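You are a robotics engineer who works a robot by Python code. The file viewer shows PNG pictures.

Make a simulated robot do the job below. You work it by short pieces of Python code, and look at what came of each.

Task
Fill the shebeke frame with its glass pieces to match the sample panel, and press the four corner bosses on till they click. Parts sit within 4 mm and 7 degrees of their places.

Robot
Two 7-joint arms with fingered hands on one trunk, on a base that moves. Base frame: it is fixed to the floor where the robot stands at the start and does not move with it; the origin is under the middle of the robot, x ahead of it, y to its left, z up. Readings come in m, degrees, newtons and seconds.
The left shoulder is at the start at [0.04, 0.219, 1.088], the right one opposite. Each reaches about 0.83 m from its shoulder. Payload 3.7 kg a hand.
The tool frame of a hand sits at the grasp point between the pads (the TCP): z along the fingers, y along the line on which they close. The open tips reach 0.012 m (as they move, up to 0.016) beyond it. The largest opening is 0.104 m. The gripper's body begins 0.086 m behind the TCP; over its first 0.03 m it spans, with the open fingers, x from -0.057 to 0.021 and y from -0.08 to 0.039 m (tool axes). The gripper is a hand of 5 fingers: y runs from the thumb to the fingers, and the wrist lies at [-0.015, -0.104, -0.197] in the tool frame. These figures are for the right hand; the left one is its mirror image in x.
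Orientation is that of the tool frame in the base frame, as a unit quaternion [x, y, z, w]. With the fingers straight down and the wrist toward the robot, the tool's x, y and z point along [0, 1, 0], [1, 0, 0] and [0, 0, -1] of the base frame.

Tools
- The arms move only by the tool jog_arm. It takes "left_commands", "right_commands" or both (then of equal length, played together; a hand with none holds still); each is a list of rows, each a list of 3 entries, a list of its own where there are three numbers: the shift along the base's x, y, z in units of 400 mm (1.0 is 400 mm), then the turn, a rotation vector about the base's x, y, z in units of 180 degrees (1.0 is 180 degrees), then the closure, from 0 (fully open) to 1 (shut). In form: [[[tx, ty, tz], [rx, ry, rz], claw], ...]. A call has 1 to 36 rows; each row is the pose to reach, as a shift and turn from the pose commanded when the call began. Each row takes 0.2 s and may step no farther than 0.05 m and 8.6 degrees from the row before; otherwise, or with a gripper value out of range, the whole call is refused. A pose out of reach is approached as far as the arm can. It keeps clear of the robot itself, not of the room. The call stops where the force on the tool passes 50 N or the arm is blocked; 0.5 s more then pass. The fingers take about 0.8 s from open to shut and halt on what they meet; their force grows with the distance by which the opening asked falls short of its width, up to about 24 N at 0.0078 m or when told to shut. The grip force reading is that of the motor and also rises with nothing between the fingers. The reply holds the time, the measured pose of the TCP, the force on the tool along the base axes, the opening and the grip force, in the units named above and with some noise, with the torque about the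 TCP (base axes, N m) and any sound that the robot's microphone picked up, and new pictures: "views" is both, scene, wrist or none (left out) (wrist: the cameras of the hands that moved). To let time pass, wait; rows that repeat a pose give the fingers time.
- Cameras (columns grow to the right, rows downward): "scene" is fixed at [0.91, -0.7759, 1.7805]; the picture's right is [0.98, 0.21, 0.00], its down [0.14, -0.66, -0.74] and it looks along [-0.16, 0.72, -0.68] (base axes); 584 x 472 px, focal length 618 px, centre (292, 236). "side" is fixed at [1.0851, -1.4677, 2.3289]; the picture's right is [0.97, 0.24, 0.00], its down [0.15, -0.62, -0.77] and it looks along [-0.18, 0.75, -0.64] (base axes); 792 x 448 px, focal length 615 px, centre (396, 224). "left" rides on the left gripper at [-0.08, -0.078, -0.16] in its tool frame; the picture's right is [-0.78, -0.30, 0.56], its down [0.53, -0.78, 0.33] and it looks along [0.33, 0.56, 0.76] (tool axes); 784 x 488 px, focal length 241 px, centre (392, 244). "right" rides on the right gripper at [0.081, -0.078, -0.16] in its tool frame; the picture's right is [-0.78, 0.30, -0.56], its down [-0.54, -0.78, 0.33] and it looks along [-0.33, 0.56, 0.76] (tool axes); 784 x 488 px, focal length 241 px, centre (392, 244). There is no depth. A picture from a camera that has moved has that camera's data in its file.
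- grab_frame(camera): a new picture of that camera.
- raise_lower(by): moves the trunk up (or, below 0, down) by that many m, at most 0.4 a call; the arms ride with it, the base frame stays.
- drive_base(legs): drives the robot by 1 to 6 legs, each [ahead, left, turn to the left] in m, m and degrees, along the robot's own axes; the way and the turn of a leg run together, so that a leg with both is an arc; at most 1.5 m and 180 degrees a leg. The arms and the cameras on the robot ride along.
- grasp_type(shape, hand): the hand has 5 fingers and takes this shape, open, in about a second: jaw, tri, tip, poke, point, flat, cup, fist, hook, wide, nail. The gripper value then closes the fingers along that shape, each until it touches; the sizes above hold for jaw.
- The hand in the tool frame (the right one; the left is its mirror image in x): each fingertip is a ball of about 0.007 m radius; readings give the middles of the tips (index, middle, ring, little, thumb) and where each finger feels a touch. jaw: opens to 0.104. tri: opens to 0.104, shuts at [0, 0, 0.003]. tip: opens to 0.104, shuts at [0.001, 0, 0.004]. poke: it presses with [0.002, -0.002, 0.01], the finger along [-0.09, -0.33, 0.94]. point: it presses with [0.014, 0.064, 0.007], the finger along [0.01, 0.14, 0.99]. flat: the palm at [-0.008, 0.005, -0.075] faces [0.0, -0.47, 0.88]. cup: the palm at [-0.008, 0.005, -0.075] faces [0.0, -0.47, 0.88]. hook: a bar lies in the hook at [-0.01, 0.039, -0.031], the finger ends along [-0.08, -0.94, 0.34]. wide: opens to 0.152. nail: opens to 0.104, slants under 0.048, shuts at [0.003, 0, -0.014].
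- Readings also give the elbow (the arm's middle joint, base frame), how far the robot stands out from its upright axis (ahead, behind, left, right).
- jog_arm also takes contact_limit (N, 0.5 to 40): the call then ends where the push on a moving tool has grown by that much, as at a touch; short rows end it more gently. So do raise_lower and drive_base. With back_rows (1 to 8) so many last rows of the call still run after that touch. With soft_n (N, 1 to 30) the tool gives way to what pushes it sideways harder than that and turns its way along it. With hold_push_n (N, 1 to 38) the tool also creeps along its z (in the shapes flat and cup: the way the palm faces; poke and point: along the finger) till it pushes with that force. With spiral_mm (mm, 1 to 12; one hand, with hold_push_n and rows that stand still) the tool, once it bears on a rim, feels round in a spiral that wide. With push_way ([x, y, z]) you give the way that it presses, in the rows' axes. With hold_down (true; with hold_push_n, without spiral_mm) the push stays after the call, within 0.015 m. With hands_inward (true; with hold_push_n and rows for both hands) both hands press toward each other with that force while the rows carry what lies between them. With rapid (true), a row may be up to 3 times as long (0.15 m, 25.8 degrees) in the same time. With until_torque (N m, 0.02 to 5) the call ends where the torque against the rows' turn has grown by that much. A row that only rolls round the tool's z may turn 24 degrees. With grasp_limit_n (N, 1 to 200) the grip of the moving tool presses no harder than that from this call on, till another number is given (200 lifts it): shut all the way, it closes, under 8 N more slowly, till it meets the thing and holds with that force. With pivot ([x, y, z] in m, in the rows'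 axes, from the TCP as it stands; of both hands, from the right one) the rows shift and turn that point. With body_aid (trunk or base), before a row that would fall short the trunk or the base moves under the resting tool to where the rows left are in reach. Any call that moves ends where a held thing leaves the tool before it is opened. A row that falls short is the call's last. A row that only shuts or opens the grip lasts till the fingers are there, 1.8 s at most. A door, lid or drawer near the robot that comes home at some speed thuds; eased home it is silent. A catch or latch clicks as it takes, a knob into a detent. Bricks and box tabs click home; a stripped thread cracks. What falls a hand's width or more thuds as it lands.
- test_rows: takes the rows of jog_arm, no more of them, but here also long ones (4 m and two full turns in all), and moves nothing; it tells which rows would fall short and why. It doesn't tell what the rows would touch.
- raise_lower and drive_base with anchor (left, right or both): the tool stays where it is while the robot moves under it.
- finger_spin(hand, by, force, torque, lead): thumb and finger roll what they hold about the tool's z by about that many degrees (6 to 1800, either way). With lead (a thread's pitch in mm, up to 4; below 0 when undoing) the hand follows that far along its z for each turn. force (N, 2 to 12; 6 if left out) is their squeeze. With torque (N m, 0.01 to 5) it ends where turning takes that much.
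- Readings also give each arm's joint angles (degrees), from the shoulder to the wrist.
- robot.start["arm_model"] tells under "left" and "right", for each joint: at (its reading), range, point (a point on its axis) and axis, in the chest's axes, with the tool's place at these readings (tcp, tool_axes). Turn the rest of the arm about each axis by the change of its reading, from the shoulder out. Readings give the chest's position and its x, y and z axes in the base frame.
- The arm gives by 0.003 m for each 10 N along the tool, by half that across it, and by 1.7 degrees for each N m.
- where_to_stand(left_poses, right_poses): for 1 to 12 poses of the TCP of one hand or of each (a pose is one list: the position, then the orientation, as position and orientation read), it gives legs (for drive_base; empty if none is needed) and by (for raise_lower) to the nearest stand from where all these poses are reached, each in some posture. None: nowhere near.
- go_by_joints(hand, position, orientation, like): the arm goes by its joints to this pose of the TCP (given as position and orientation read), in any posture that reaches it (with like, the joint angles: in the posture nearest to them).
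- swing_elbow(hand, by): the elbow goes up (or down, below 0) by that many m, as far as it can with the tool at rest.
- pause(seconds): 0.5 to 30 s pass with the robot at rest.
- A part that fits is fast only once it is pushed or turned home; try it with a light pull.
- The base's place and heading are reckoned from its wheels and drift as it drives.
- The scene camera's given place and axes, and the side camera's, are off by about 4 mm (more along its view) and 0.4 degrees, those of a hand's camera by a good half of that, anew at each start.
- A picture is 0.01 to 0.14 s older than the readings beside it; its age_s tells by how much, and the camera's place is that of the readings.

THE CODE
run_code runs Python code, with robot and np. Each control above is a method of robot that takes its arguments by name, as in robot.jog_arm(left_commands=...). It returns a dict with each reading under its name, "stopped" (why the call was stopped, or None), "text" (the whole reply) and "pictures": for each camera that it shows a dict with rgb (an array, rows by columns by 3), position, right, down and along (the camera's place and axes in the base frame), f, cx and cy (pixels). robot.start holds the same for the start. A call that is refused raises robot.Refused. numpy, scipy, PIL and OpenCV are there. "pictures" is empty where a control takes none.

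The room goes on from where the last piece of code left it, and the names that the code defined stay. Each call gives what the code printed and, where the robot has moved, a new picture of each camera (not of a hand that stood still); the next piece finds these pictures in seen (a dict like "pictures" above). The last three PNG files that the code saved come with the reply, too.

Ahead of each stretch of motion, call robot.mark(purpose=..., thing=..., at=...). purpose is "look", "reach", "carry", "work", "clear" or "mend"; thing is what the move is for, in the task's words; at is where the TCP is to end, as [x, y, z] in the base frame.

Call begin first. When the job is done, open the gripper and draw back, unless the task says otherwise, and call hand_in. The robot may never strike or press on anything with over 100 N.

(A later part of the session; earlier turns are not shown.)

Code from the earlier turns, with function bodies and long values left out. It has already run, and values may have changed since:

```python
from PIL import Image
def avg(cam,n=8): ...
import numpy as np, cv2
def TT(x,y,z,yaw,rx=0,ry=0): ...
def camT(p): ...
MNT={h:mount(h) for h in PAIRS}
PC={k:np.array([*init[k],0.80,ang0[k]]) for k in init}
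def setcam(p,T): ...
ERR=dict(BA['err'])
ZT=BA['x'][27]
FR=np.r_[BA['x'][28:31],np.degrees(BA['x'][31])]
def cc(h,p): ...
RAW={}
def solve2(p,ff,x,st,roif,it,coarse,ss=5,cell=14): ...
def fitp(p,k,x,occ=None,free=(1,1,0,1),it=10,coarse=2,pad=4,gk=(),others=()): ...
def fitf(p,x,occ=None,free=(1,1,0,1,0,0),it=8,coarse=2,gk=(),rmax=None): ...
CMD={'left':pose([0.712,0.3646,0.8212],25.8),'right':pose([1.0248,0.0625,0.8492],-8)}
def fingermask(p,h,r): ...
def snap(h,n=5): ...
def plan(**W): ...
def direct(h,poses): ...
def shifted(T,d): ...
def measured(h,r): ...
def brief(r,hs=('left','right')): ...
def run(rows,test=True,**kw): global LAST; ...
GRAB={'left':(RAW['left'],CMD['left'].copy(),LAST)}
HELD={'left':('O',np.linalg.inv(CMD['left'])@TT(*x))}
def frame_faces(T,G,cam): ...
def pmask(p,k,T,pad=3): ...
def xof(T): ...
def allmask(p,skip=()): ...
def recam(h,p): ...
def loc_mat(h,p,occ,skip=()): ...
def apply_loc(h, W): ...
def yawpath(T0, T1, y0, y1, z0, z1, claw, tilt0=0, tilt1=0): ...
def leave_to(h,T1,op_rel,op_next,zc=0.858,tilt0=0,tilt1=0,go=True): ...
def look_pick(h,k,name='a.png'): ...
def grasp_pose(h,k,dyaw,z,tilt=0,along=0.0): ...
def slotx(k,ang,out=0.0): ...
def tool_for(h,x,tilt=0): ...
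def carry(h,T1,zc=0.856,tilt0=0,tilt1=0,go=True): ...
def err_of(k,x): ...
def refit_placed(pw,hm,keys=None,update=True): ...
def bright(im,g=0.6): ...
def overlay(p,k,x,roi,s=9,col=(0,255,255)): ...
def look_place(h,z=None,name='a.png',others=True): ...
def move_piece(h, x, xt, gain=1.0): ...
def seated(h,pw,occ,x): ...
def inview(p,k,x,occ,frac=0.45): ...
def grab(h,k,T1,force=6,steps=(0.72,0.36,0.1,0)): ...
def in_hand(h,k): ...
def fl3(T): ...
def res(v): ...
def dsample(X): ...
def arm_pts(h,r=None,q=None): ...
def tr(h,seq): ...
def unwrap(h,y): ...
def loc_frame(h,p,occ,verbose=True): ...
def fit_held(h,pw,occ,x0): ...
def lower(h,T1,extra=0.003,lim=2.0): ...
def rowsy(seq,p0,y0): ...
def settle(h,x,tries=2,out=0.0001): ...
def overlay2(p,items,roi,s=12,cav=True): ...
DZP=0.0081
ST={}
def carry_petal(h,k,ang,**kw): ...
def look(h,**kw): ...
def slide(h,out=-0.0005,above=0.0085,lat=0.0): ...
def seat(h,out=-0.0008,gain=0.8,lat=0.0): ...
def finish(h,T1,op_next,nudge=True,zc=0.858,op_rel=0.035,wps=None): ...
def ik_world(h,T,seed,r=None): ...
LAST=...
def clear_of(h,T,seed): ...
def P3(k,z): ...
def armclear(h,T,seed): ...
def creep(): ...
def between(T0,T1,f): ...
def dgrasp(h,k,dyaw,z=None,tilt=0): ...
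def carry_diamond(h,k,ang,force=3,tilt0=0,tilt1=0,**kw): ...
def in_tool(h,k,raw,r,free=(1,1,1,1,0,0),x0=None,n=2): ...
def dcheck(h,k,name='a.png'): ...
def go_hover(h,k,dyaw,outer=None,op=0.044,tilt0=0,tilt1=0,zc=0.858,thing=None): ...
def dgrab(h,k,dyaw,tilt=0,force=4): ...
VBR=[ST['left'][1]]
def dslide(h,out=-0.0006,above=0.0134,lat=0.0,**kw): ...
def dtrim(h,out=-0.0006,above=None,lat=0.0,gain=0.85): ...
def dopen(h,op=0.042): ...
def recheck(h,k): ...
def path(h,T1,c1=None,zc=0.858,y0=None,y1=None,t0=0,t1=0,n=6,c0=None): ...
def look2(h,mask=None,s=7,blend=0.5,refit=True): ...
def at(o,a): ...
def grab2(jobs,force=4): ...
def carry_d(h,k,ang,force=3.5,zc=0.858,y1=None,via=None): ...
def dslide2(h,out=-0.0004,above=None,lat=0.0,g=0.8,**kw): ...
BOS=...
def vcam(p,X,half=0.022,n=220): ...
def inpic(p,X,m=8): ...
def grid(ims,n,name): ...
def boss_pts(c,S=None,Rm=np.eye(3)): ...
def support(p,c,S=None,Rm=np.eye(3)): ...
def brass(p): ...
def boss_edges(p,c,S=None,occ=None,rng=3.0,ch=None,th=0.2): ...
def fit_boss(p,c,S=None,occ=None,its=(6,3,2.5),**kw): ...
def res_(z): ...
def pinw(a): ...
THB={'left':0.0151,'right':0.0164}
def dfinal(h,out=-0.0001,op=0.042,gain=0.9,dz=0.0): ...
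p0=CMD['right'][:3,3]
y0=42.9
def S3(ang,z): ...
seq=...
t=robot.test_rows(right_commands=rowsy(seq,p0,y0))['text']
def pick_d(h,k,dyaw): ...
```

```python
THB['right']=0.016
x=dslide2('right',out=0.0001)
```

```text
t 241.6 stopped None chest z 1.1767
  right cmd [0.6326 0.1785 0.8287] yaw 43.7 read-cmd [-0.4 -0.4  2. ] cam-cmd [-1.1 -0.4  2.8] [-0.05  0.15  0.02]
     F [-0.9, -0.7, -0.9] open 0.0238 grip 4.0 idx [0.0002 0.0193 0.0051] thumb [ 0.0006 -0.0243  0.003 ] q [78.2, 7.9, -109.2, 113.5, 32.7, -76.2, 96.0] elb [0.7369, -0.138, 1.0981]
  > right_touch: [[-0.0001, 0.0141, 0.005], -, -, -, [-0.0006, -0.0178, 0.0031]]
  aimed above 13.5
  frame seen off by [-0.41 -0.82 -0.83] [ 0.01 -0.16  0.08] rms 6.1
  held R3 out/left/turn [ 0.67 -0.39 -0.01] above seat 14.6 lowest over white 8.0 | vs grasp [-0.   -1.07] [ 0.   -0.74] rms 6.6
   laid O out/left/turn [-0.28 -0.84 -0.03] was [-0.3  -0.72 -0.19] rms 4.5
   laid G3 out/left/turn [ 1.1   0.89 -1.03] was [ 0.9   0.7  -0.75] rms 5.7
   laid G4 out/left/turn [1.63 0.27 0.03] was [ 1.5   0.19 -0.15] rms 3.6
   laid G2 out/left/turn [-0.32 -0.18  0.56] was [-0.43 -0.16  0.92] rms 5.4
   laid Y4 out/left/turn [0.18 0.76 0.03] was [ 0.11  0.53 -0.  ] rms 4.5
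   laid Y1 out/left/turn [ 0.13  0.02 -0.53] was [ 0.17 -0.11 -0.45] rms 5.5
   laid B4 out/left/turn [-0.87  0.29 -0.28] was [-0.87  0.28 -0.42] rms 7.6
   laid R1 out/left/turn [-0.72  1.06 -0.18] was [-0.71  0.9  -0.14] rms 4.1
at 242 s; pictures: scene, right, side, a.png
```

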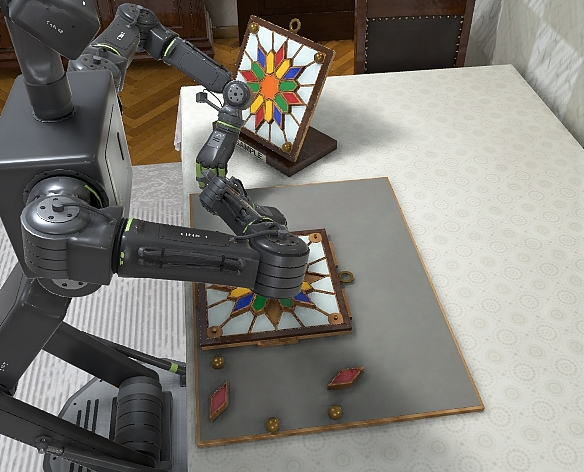

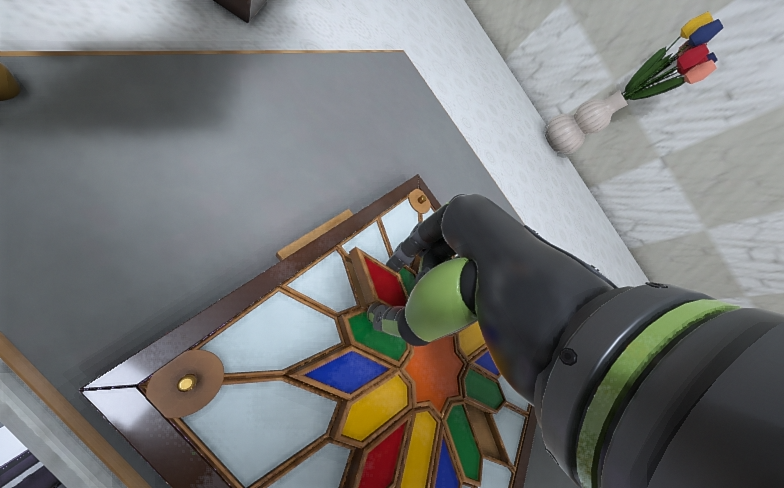

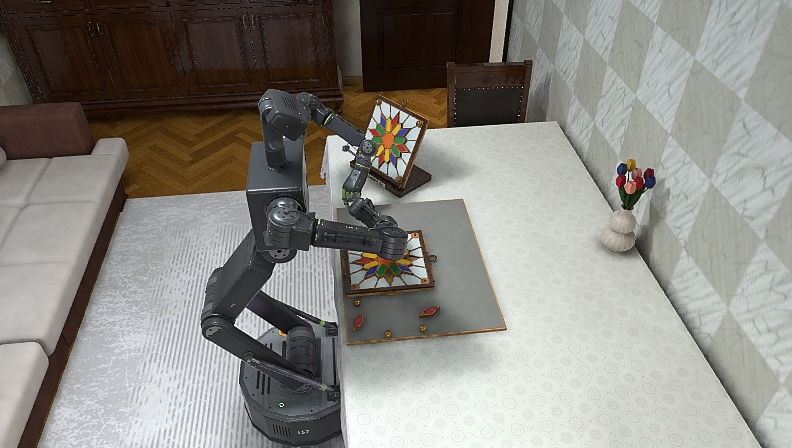

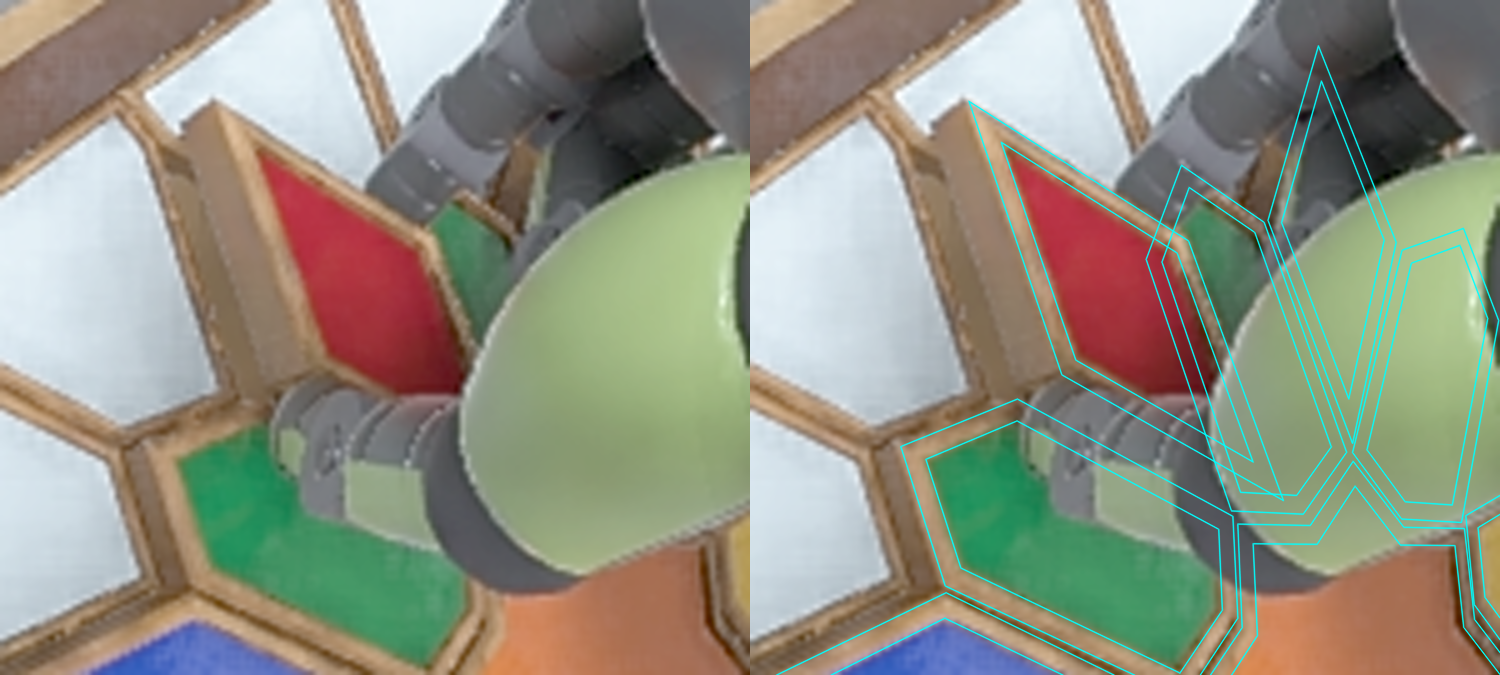

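```python
x=dtrim('right',out=-0.0006,above=0.0132,gain=0.95)
```

```text
t 242.1 stopped None chest z 1.1767
  right cmd [0.633  0.178  0.8284] yaw 43.7 read-cmd [-0.  -0.7  2.1] cam-cmd [-1.5 -1.4  2.5] [-0.05  0.09  0.02]
     F [-0.3, 0.8, -0.4] open 0.0258 grip 4.4 idx [0.0002 0.0193 0.0051] thumb [ 0.0007 -0.0237  0.0035] q [78.0, 8.2, -109.4, 113.8, 32.3, -76.2, 96.1] elb [0.7376, -0.1375, 1.095]
  > right_touch: [[0.0006, 0.0148, 0.0051], -, -, -, [0.0012, -0.0184, 0.0031]]
  frame seen off by [ 0.26  0.37 -0.07] [ 0.   -0.24 -0.04] rms 6.1
  held R3 out/left/turn [-0.03  0.28 -0.01] above seat 13.6 lowest over white 6.4 | vs grasp [-0.25 -0.25] [0.  1.7] rms 6.6
   laid O out/left/turn [-0.44 -0.79  0.04] was [-0.28 -0.84 -0.03] rms 4.3
   laid G3 out/left/turn [ 0.92  0.82 -1.15] was [ 1.1   0.89 -1.03] rms 5.4
   laid G4 out/left/turn [1.66 0.15 0.09] was [1.63 0.27 0.03] rms 3.2
   laid Y4 out/left/turn [0.25 0.75 0.05] was [0.18 0.76 0.03] rms 4.4
   laid Y1 out/left/turn [ 0.15  0.04 -0.69] was [ 0.13  0.02 -0.53] rms 5.1
   laid B4 out/left/turn [-1.01  0.29 -0.36] was [-0.87  0.29 -0.28] rms 6.9
   laid R1 out/left/turn [-0.82  1.17 -0.03] was [-0.72  1.06 -0.18] rms 4.3
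at 242 s; pictures: scene, side, a.png
```

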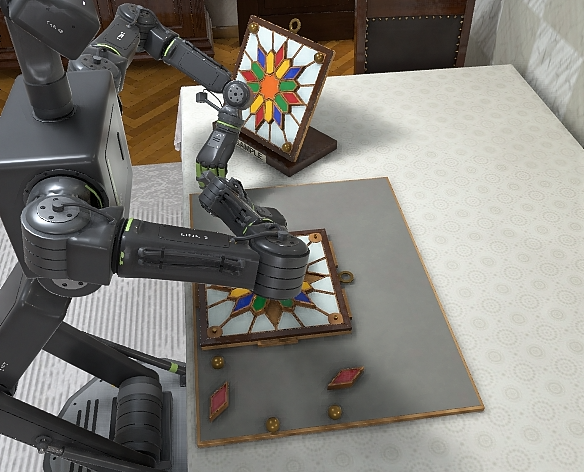

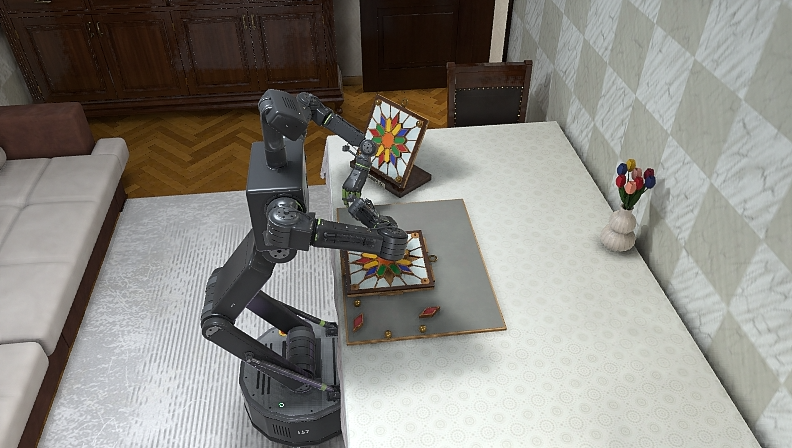

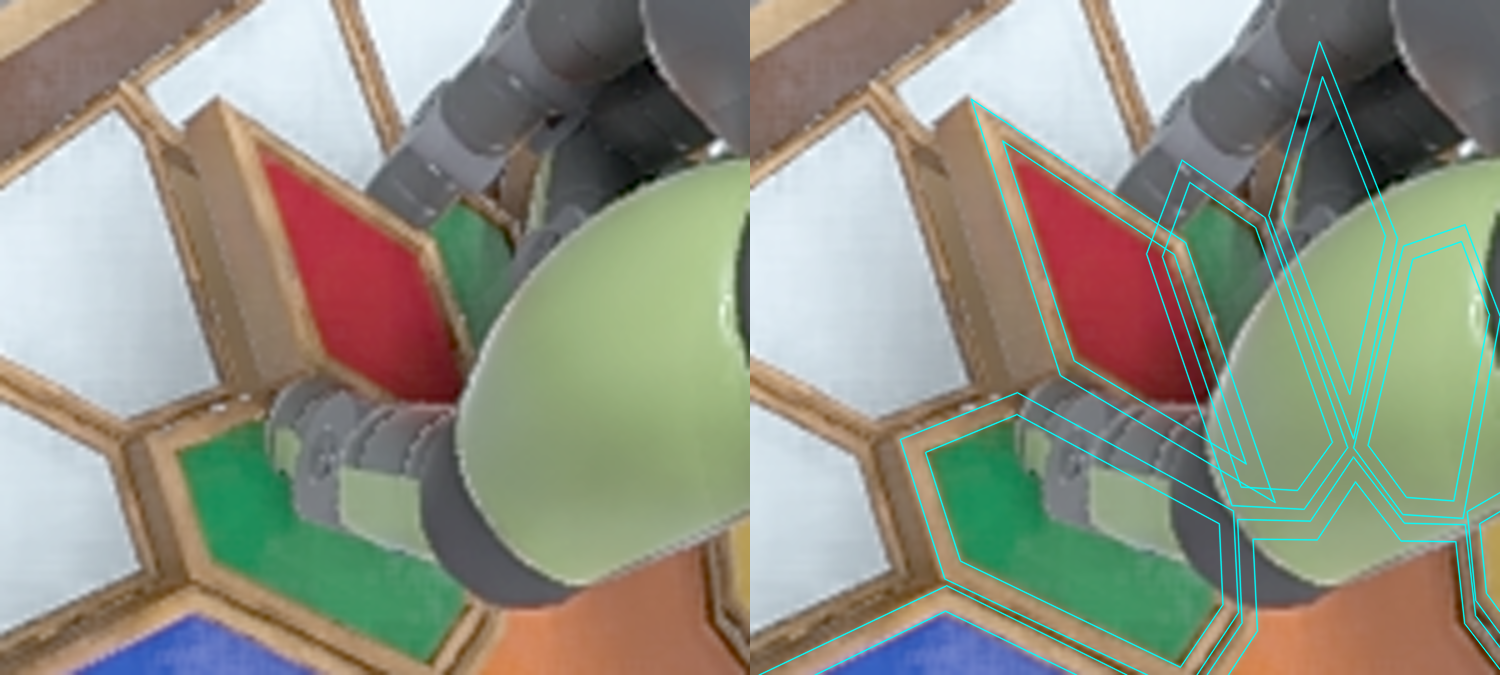

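```python
xs,pw,occ=dopen('right')
```

```text
t 243.4 stopped None chest z 1.1767
  right cmd [0.6328 0.1775 0.8288] yaw 43.7 read-cmd [-0.  -0.2  1.8] cam-cmd [-1.4 -0.9  2.1] [-0.06  0.12  0.03]
     F [0.0, 0.3, -0.2] open 0.0433 grip 0.2 idx [-0.0001  0.0283  0.0047] thumb [ 0.     -0.0296  0.0022] q [78.0, 8.2, -109.3, 113.8, 32.4, -76.2, 96.1] elb [0.7376, -0.1375, 1.095]
  frame seen off by [0.04 0.5  0.8 ] [ 0.03 -0.13 -0.07] rms 6.6
  as seated [-0.35  0.33  0.62] rms 6.0 | free [ 0.41  3.09 -2.64] dz 4.7 [3.1 4.4] rms 6.9
at 243 s; pictures: scene, right, side, a.png
```

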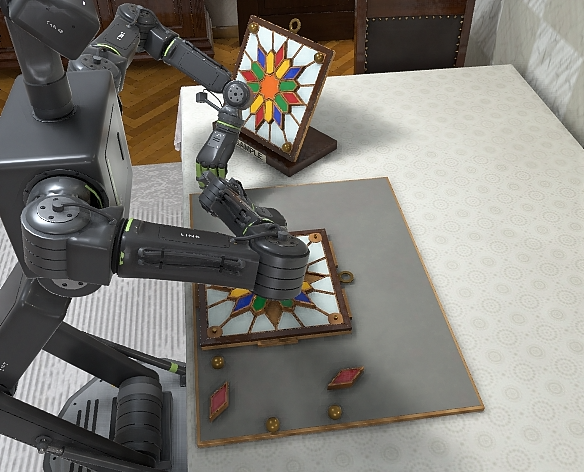

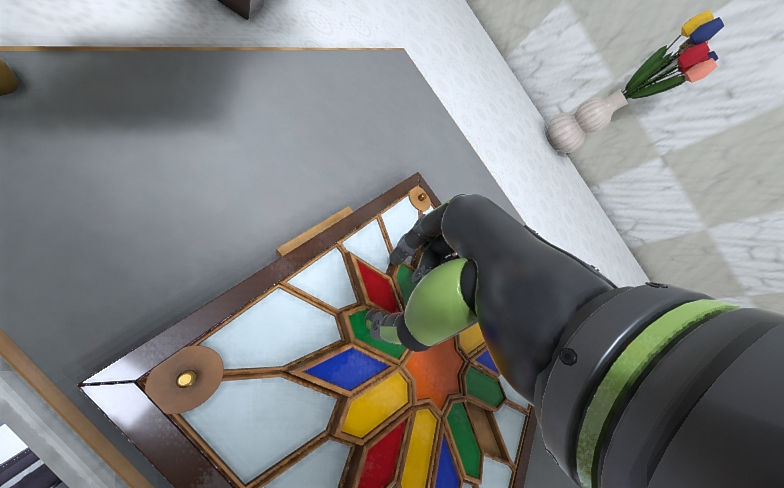

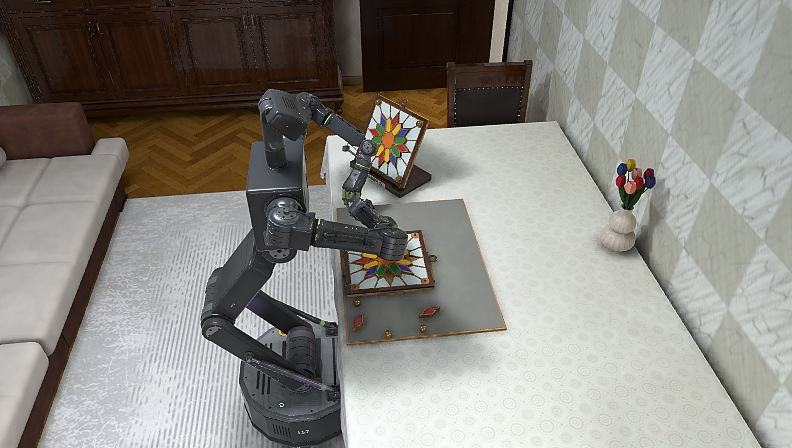

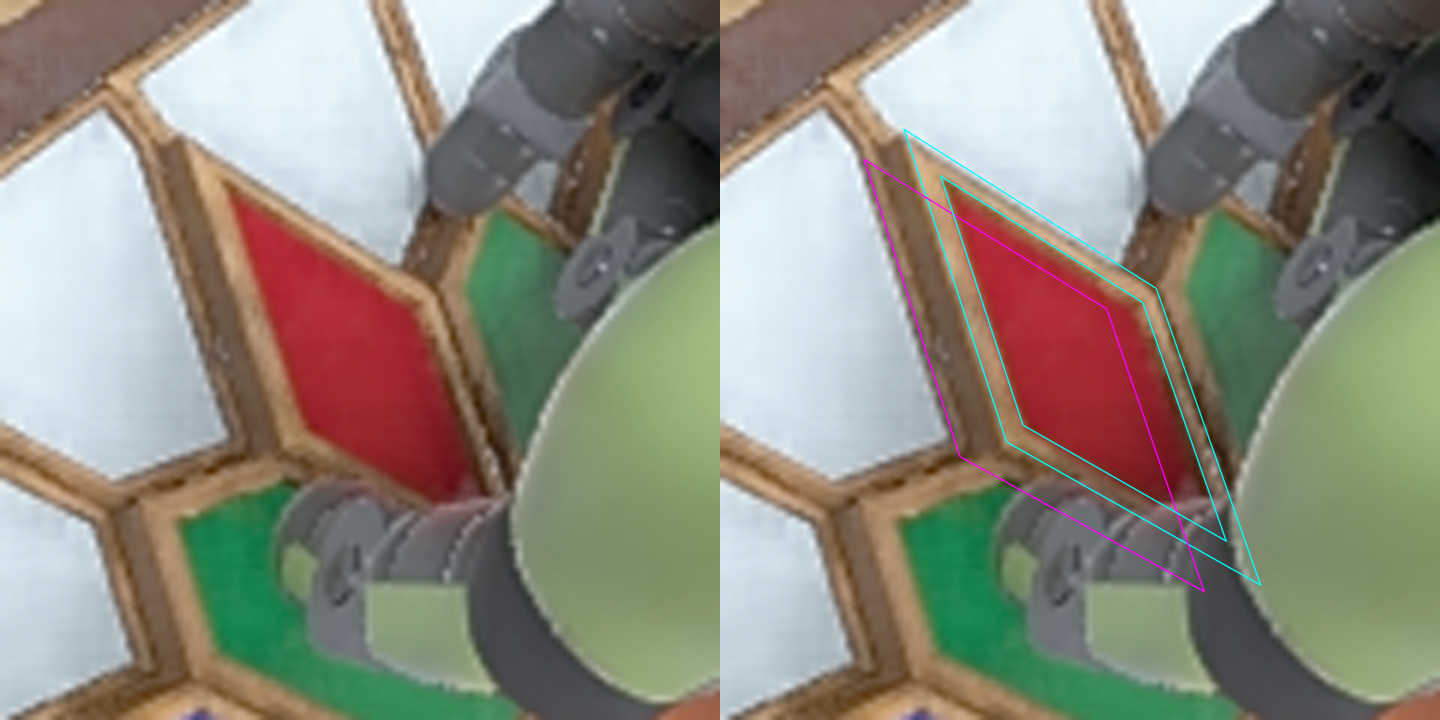

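```python
r=go_hover('right','R4',67.5,outer=84)
```

```text
t 248.4 stopped None chest z 1.1758
  right cmd [ 0.6431 -0.202   0.828 ] yaw 151.5 read-cmd [0.2 0.4 3.6] cam-cmd [-0.5  1.7  3. ] [-0.28  0.15 -0.19]
     F [0.0, -0.2, 0.2] open 0.0445 grip 0.1 idx [-0.0003  0.0291  0.0043] thumb [ 0.0001 -0.0301  0.0033] q [92.6, 75.8, -124.4, 120.8, 114.3, -64.1, -101.4] elb [0.6318, -0.4706, 1.1621]
  by [] hand is off by [0. 0. 0.] [0. 0. 0.] res None
   R4 [ 0.6433 -0.2027  0.8028 84.4171] moved [ 0.8 -0.7] 0.4 rms 3.5
at 248 s; pictures: scene, right, left, side, a.png
```

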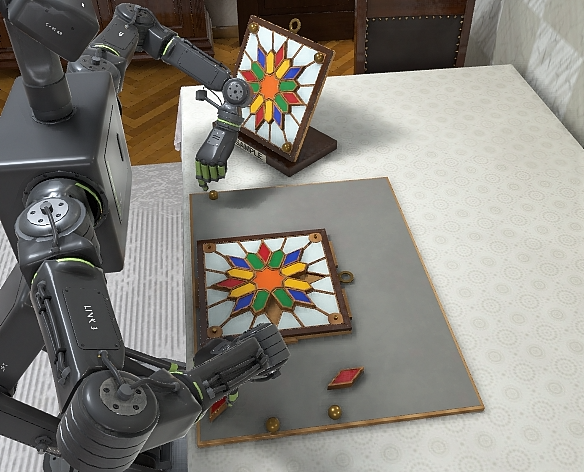

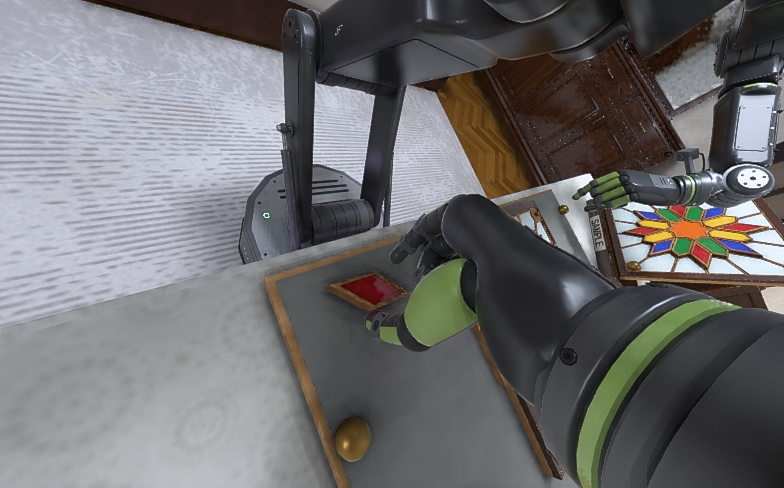

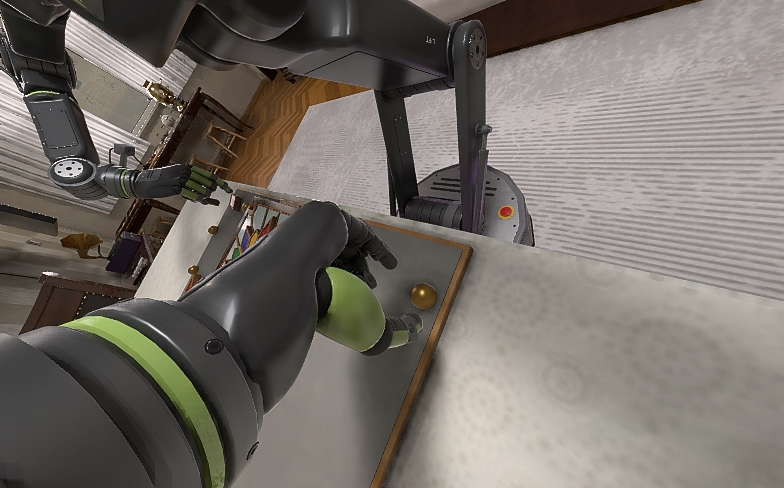

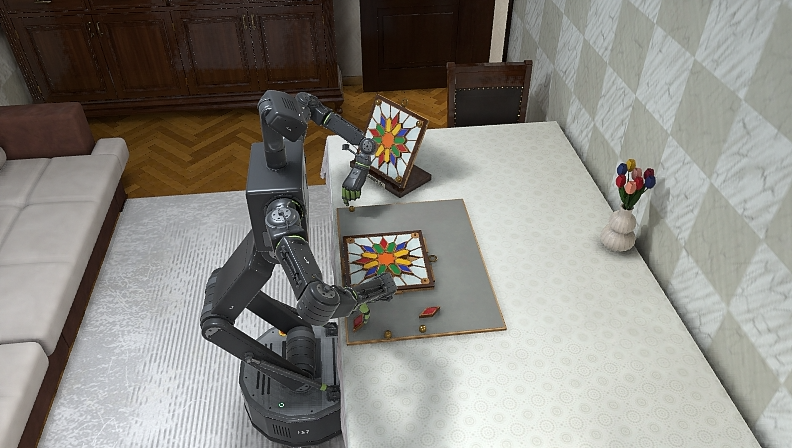

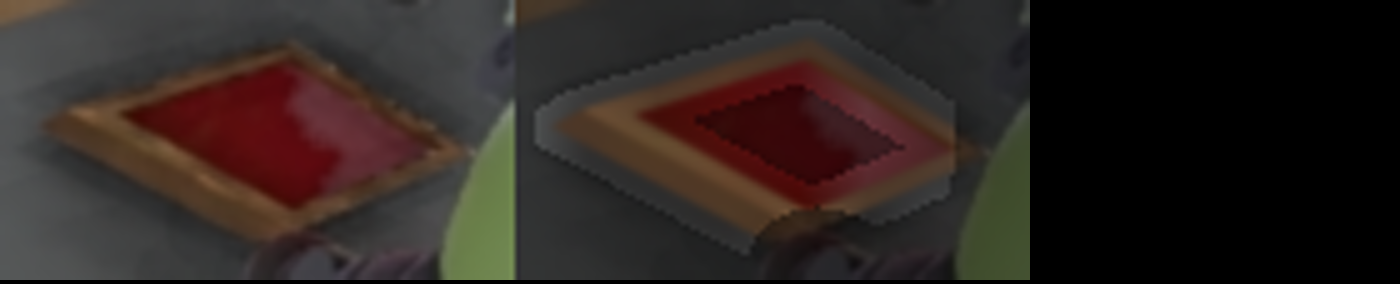

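```python
p,occ=snap('right',16);VBR.append(p)
x=np.r_[PC['R4'],0,0]
for i in range(2): x,rms,pic,A=fitp(p,'R4',x,occ,free=(1,1,1,1,0,0),coarse=0,pad=2,it=12)
print((x[:3]-PC['R4'][:3])*1000,rms)
o=fit_boss(p,BOS['b4']);print(o[:3],(o[0]-BOS['b4'])*1000)
```

```text
[-0.71012406  1.92773341 -4.01990657] 3.797078103059503
(array([ 0.74701394, -0.22667666,  0.78862328]), 0.6502761008249596, 41) [ 0.23118306 -3.64909381  0.        ]
at 248 s; pictures: none, as the robot has not moved
```

```python
x0=PC['R4'].copy();x0[2]-=0.0025
x,rms,pic,A=fitp(p,'R4',x0,occ,coarse=1);print(x,rms)
PC['R4']=np.r_[x[:2],ZT,x[3]];CMD['right']=shifted(CMD['right'],[0,0,0.0008])
ok=dgrab('right','R4',67.5)
if ok:
    print(in_tool('right','R4',avg('right',16)[0],LAST,(1,1,1,1,0,0))[:3])
```

```text
[ 0.64293377 -0.20160864  0.80032328 84.31485142] 3.43563471801246
t 251.1 stopped None chest z 1.1758
  right cmd [ 0.6426 -0.2011  0.8057] yaw 151.8 read-cmd [-0.4  0.7  1. ] cam-cmd [0.2 0.9 0.7] [-0.32  0.07  0.12]
     F [0.3, -0.6, 0.6] open 0.0287 grip 4.1 idx [-0.0003  0.0211  0.0038] thumb [ 0.0007 -0.023   0.0034] q [88.8, 73.2, -125.0, 118.3, 113.4, -60.7, -103.5] elb [0.642, -0.4603, 1.1546]
  > right_touch: [[-0.0009, 0.0162, 0.0043], -, -, -, [0.0005, -0.0168, 0.0032]]
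  by [] hand is off by [0. 0. 0.] [0. 0. 0.] res None
  held R4 shift on closing [-0.09  0.1 ] -1.0 in tool [ 0.26 -0.38  2.88] rms 3.3
(array([-0.46,  0.36,  4.56]), array([-68.65,  -0.  ,  -0.  ]), 3.62)
at 251 s; pictures: scene, right, side, a.png
```

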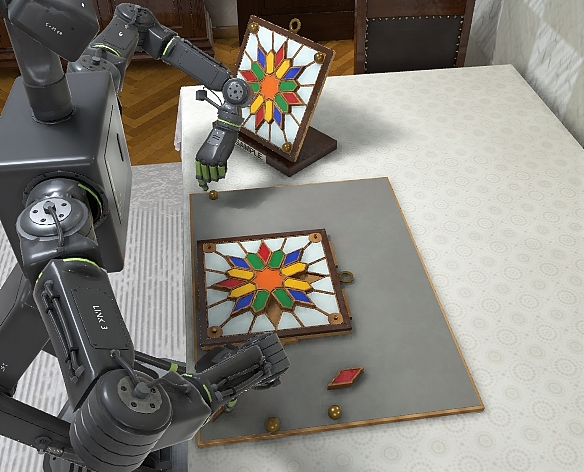

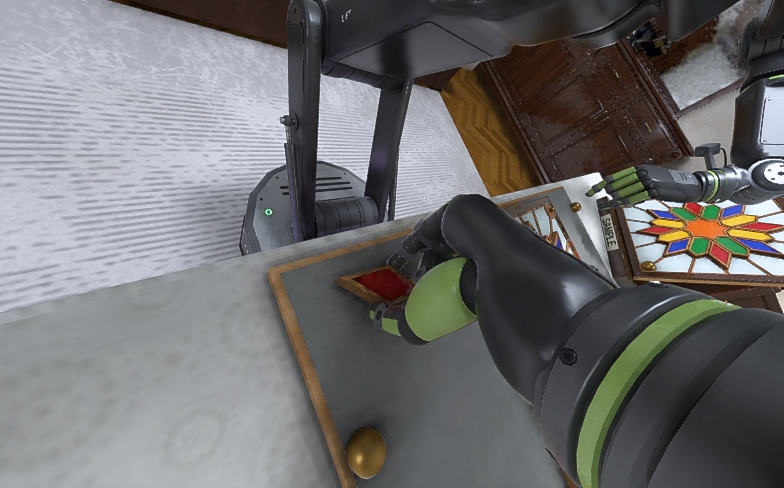

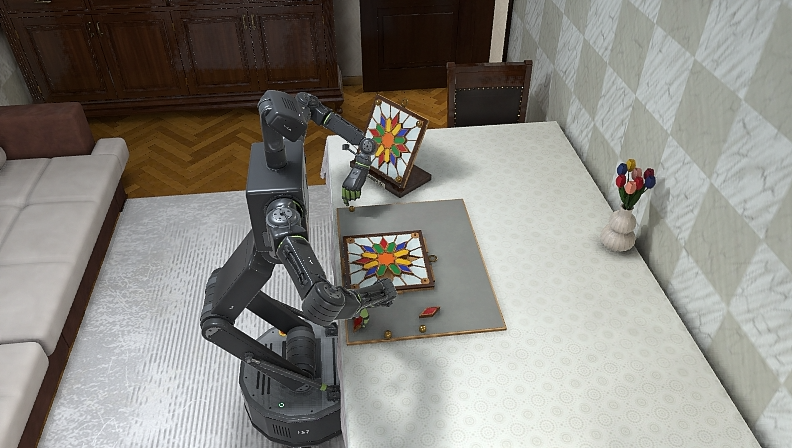

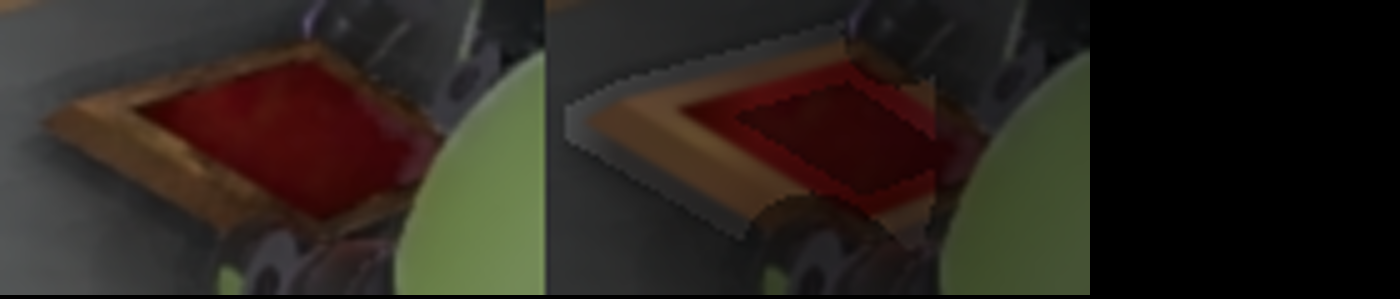

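```python
H_=HELD['right'][1].copy();H_[:3,3]=[0.00015,-0.00027,0.0031];HELD['right']=('R4',H_)
x=carry_d('right','R4',0,force=4)
```

```text
t 255.2 stopped None chest z 1.1782
  right cmd [0.7418 0.1299 0.8343] yaw 89.1 read-cmd [ 1.  -1.2 -0.1] cam-cmd [ 0.4 -0.4  0.8] [-0.03  0.07 -0.05]
     F [-0.8, -0.2, -0.6] open 0.0286 grip 3.7 idx [-0.0003  0.0211  0.0038] thumb [ 0.0007 -0.023   0.0034] q [94.2, 24.1, -123.9, 99.7, 78.5, -21.0, 13.9] elb [0.7537, -0.2234, 1.1841]
  > right_touch: [[0.0001, 0.0164, 0.004], -, -, -, [-0.0003, -0.0163, 0.0035]]
  frame seen off by [-1.11  0.18  0.77] [ 0.08 -0.24  0.12] rms 6.1
  held R4 out/left/turn [ 6.87 -0.8  -0.08] above seat 17.9 lowest over white 7.6 | vs grasp [0.9  0.33] [ 0.   -6.37] rms 6.2
   laid O out/left/turn [-0.58  0.14 -0.  ] was [-0.44 -0.79  0.04] rms 7.5
   laid G3 out/left/turn [ 0.67  0.02 -0.48] was [ 0.92  0.82 -1.15] rms 6.5
   laid G4 out/left/turn [0.72 0.07 0.02] was [1.66 0.15 0.09] rms 6.8
   laid G2 out/left/turn [ 0.71  0.31 -0.04] was [-0.32 -0.18  0.56] rms 7.4
   laid Y4 out/left/turn [0.48 0.03 0.34] was [0.25 0.75 0.05] rms 7.4
   laid Y1 out/left/turn [ 1.13 -0.4  -0.02] was [ 0.15  0.04 -0.69] rms 7.2
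   laid Y2 out/left/turn [ 0.22  0.81 -1.26] was [ 0.42  0.56 -1.53] rms 7.0
   laid G1 out/left/turn [ 0.66  0.47 -0.74] was [ 0.45  0.1  -0.86] rms 7.6
   laid B4 out/left/turn [-0.1  -0.07 -0.36] was [-1.01  0.29 -0.36] rms 8.2
   laid B3 out/left/turn [ 0.28  0.3  -0.24] was [ 0.29  0.39 -0.05] rms 6.8
   laid R1 out/left/turn [-0.65  0.55 -0.18] was [-0.82  1.17 -0.03] rms 9.4
   laid Y3 out/left/turn [-0.47 -0.26 -0.98] was [-0.35 -0.5  -1.39] rms 7.3
   laid B1 out/left/turn [0.97 0.01 0.73] was [ 0.64 -0.27  0.49] rms 7.7
   laid B2 out/left/turn [-0.57  0.1  -0.61] was [-0.1   0.06 -0.67] rms 7.0
   laid R3 out/left/turn [ 0.74  0.73 -0.17] was [-0.35  0.33  0.62] rms 6.8
at 255 s; pictures: scene, right, left, side, a.png
```

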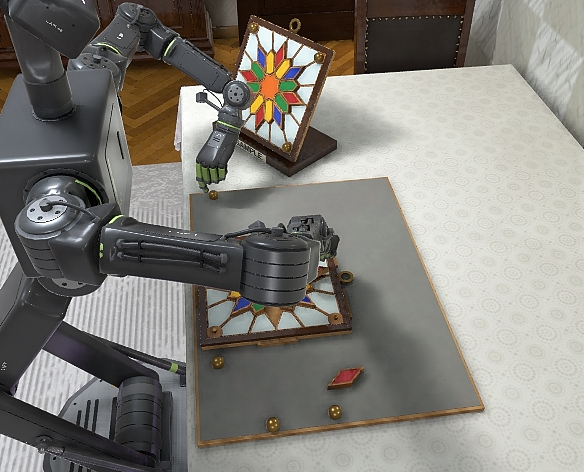

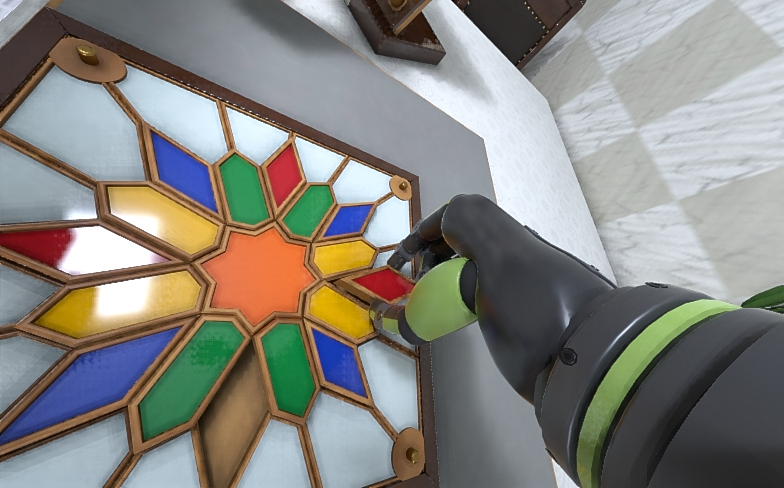

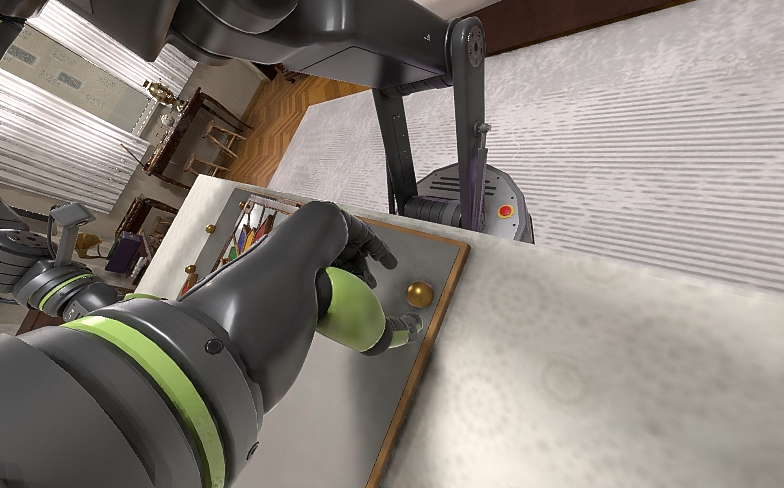

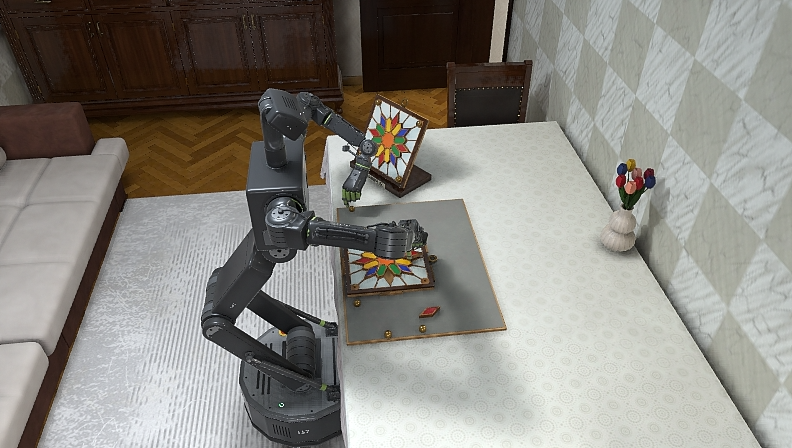

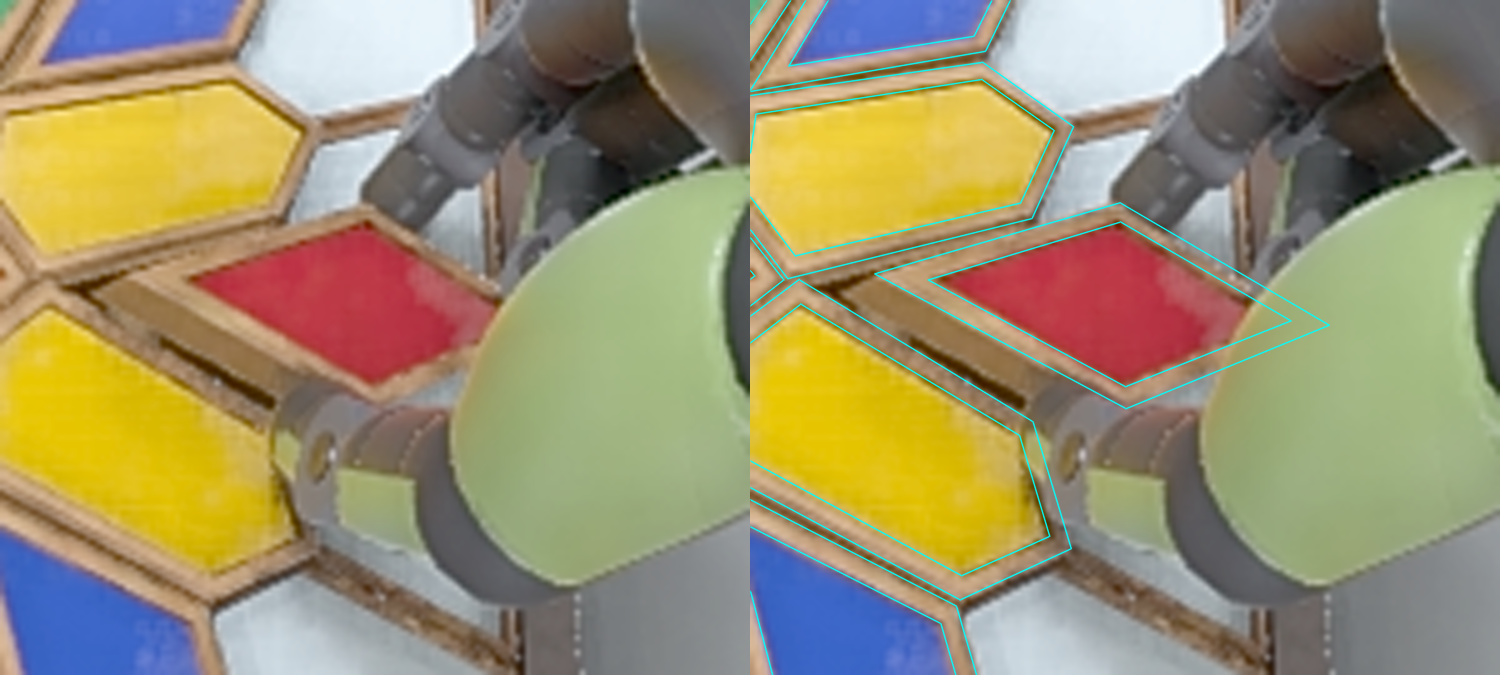

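```python
def cmp_grasp(h,roi=np.array([325,240,425,330]),s=7):
    k=HELD[h][0];pw=ST[h][1];Tt=camT(pw)@np.linalg.inv(MNT[h]@ERR[h]);Tp=Tt@HELD[h][1]
    pg=setcam(GRAB[h][0],Tt@MNT[h]@ERR[h])
    Image.fromarray(np.vstack([overlay2(pw,[(k,Tp)],roi,s=s,cav=False),overlay2(pg,[(k,Tp)],roi,s=s,cav=False)])).save('a.png')
    print('rigid',err_of(k,xof(Tp)[:4]))
    for free in [(1,1,0,1,0,0),(1,1,1,1,1,1)]:
        x,rms,pic,A=fitp(pw,k,xof(Tp),ST[h][2],free=free,coarse=0,pad=0,it=12);print(err_of(k,x[:4]),round((x[2]-FR[2]-DZP)*1000,1),np.round(x[4:],1),rms)
cmp_grasp('right')
```

```text
rigid [ 5.92 -0.78 -0.08]
[ 5.78 -0.69  1.65] 17.9 [ 0.2 -0.1] 6.2546983040578095
[7.68 0.06 0.42] 14.9 [-2.6 -3.7] 5.075591329713301
at 255 s; pictures: a.png
```

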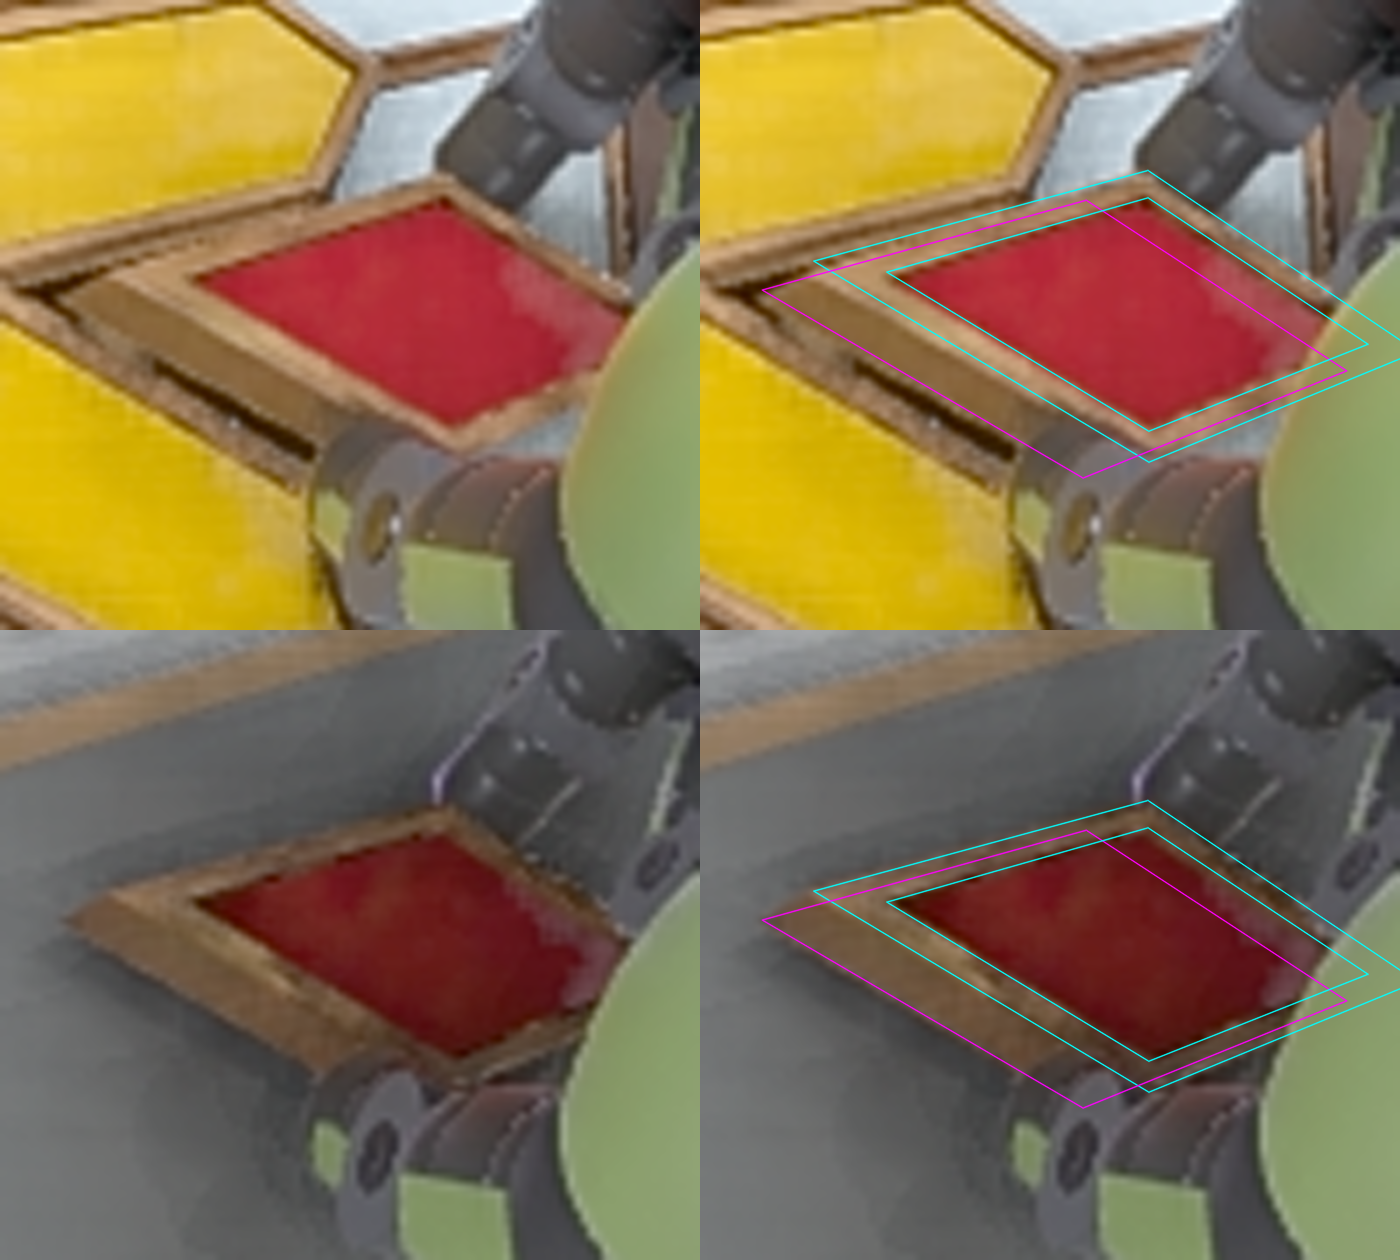

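```python
pw=ST['right'][1];Tt=camT(pw)@np.linalg.inv(MNT['right']@ERR['right']);Tp=Tt@HELD['right'][1]
x,rms,pic,A=fitp(pw,'R4',xof(Tp),ST['right'][2],free=(1,1,0,1,0,0),coarse=0,pad=0,it=12);x[3]-=0.3
HELD['right']=('R4',np.linalg.inv(Tt)@TT(*x));x=x[:4]
def at(o,a):
    t=slotx('R4',0,o);t[2]+=a;t[3]-=0.4;return move_piece('right',x,t)
r=run(direct('right',[(at(0.004,0.0152),1),(at(0.0025,0.013),1),(at(0.001,0.0127),1),(at(-0.0003,0.0127),1)]))
x=look2('right')
```

```text
t 256.3 stopped None chest z 1.1782
  right cmd [0.737  0.128  0.8285] yaw 87.3 read-cmd [ 0.1 -0.2  1.1] cam-cmd [-1.1  0.8  1. ] [-0.14  0.08  0.31]
     F [1.2, 0.2, 0.3] open 0.0281 grip 3.8 idx [-0.0003  0.0211  0.0038] thumb [ 0.0007 -0.023   0.0034] q [92.8, 24.6, -123.0, 101.1, 71.1, -22.4, 21.4] elb [0.7535, -0.225, 1.1735]
  > right_touch: [[0.0001, 0.016, 0.005], -, -, -, [0.0005, -0.0162, 0.0033]]
  frame seen off by [-0.38 -0.81 -0.31] [-0.25 -0.24  0.04] rms 6.0
  rigid [ 0.31  0.88 -0.15] fit [0.16 0.94 0.21] rms 5.9 above 13.1
at 256 s; pictures: scene, right, side, a.png
```

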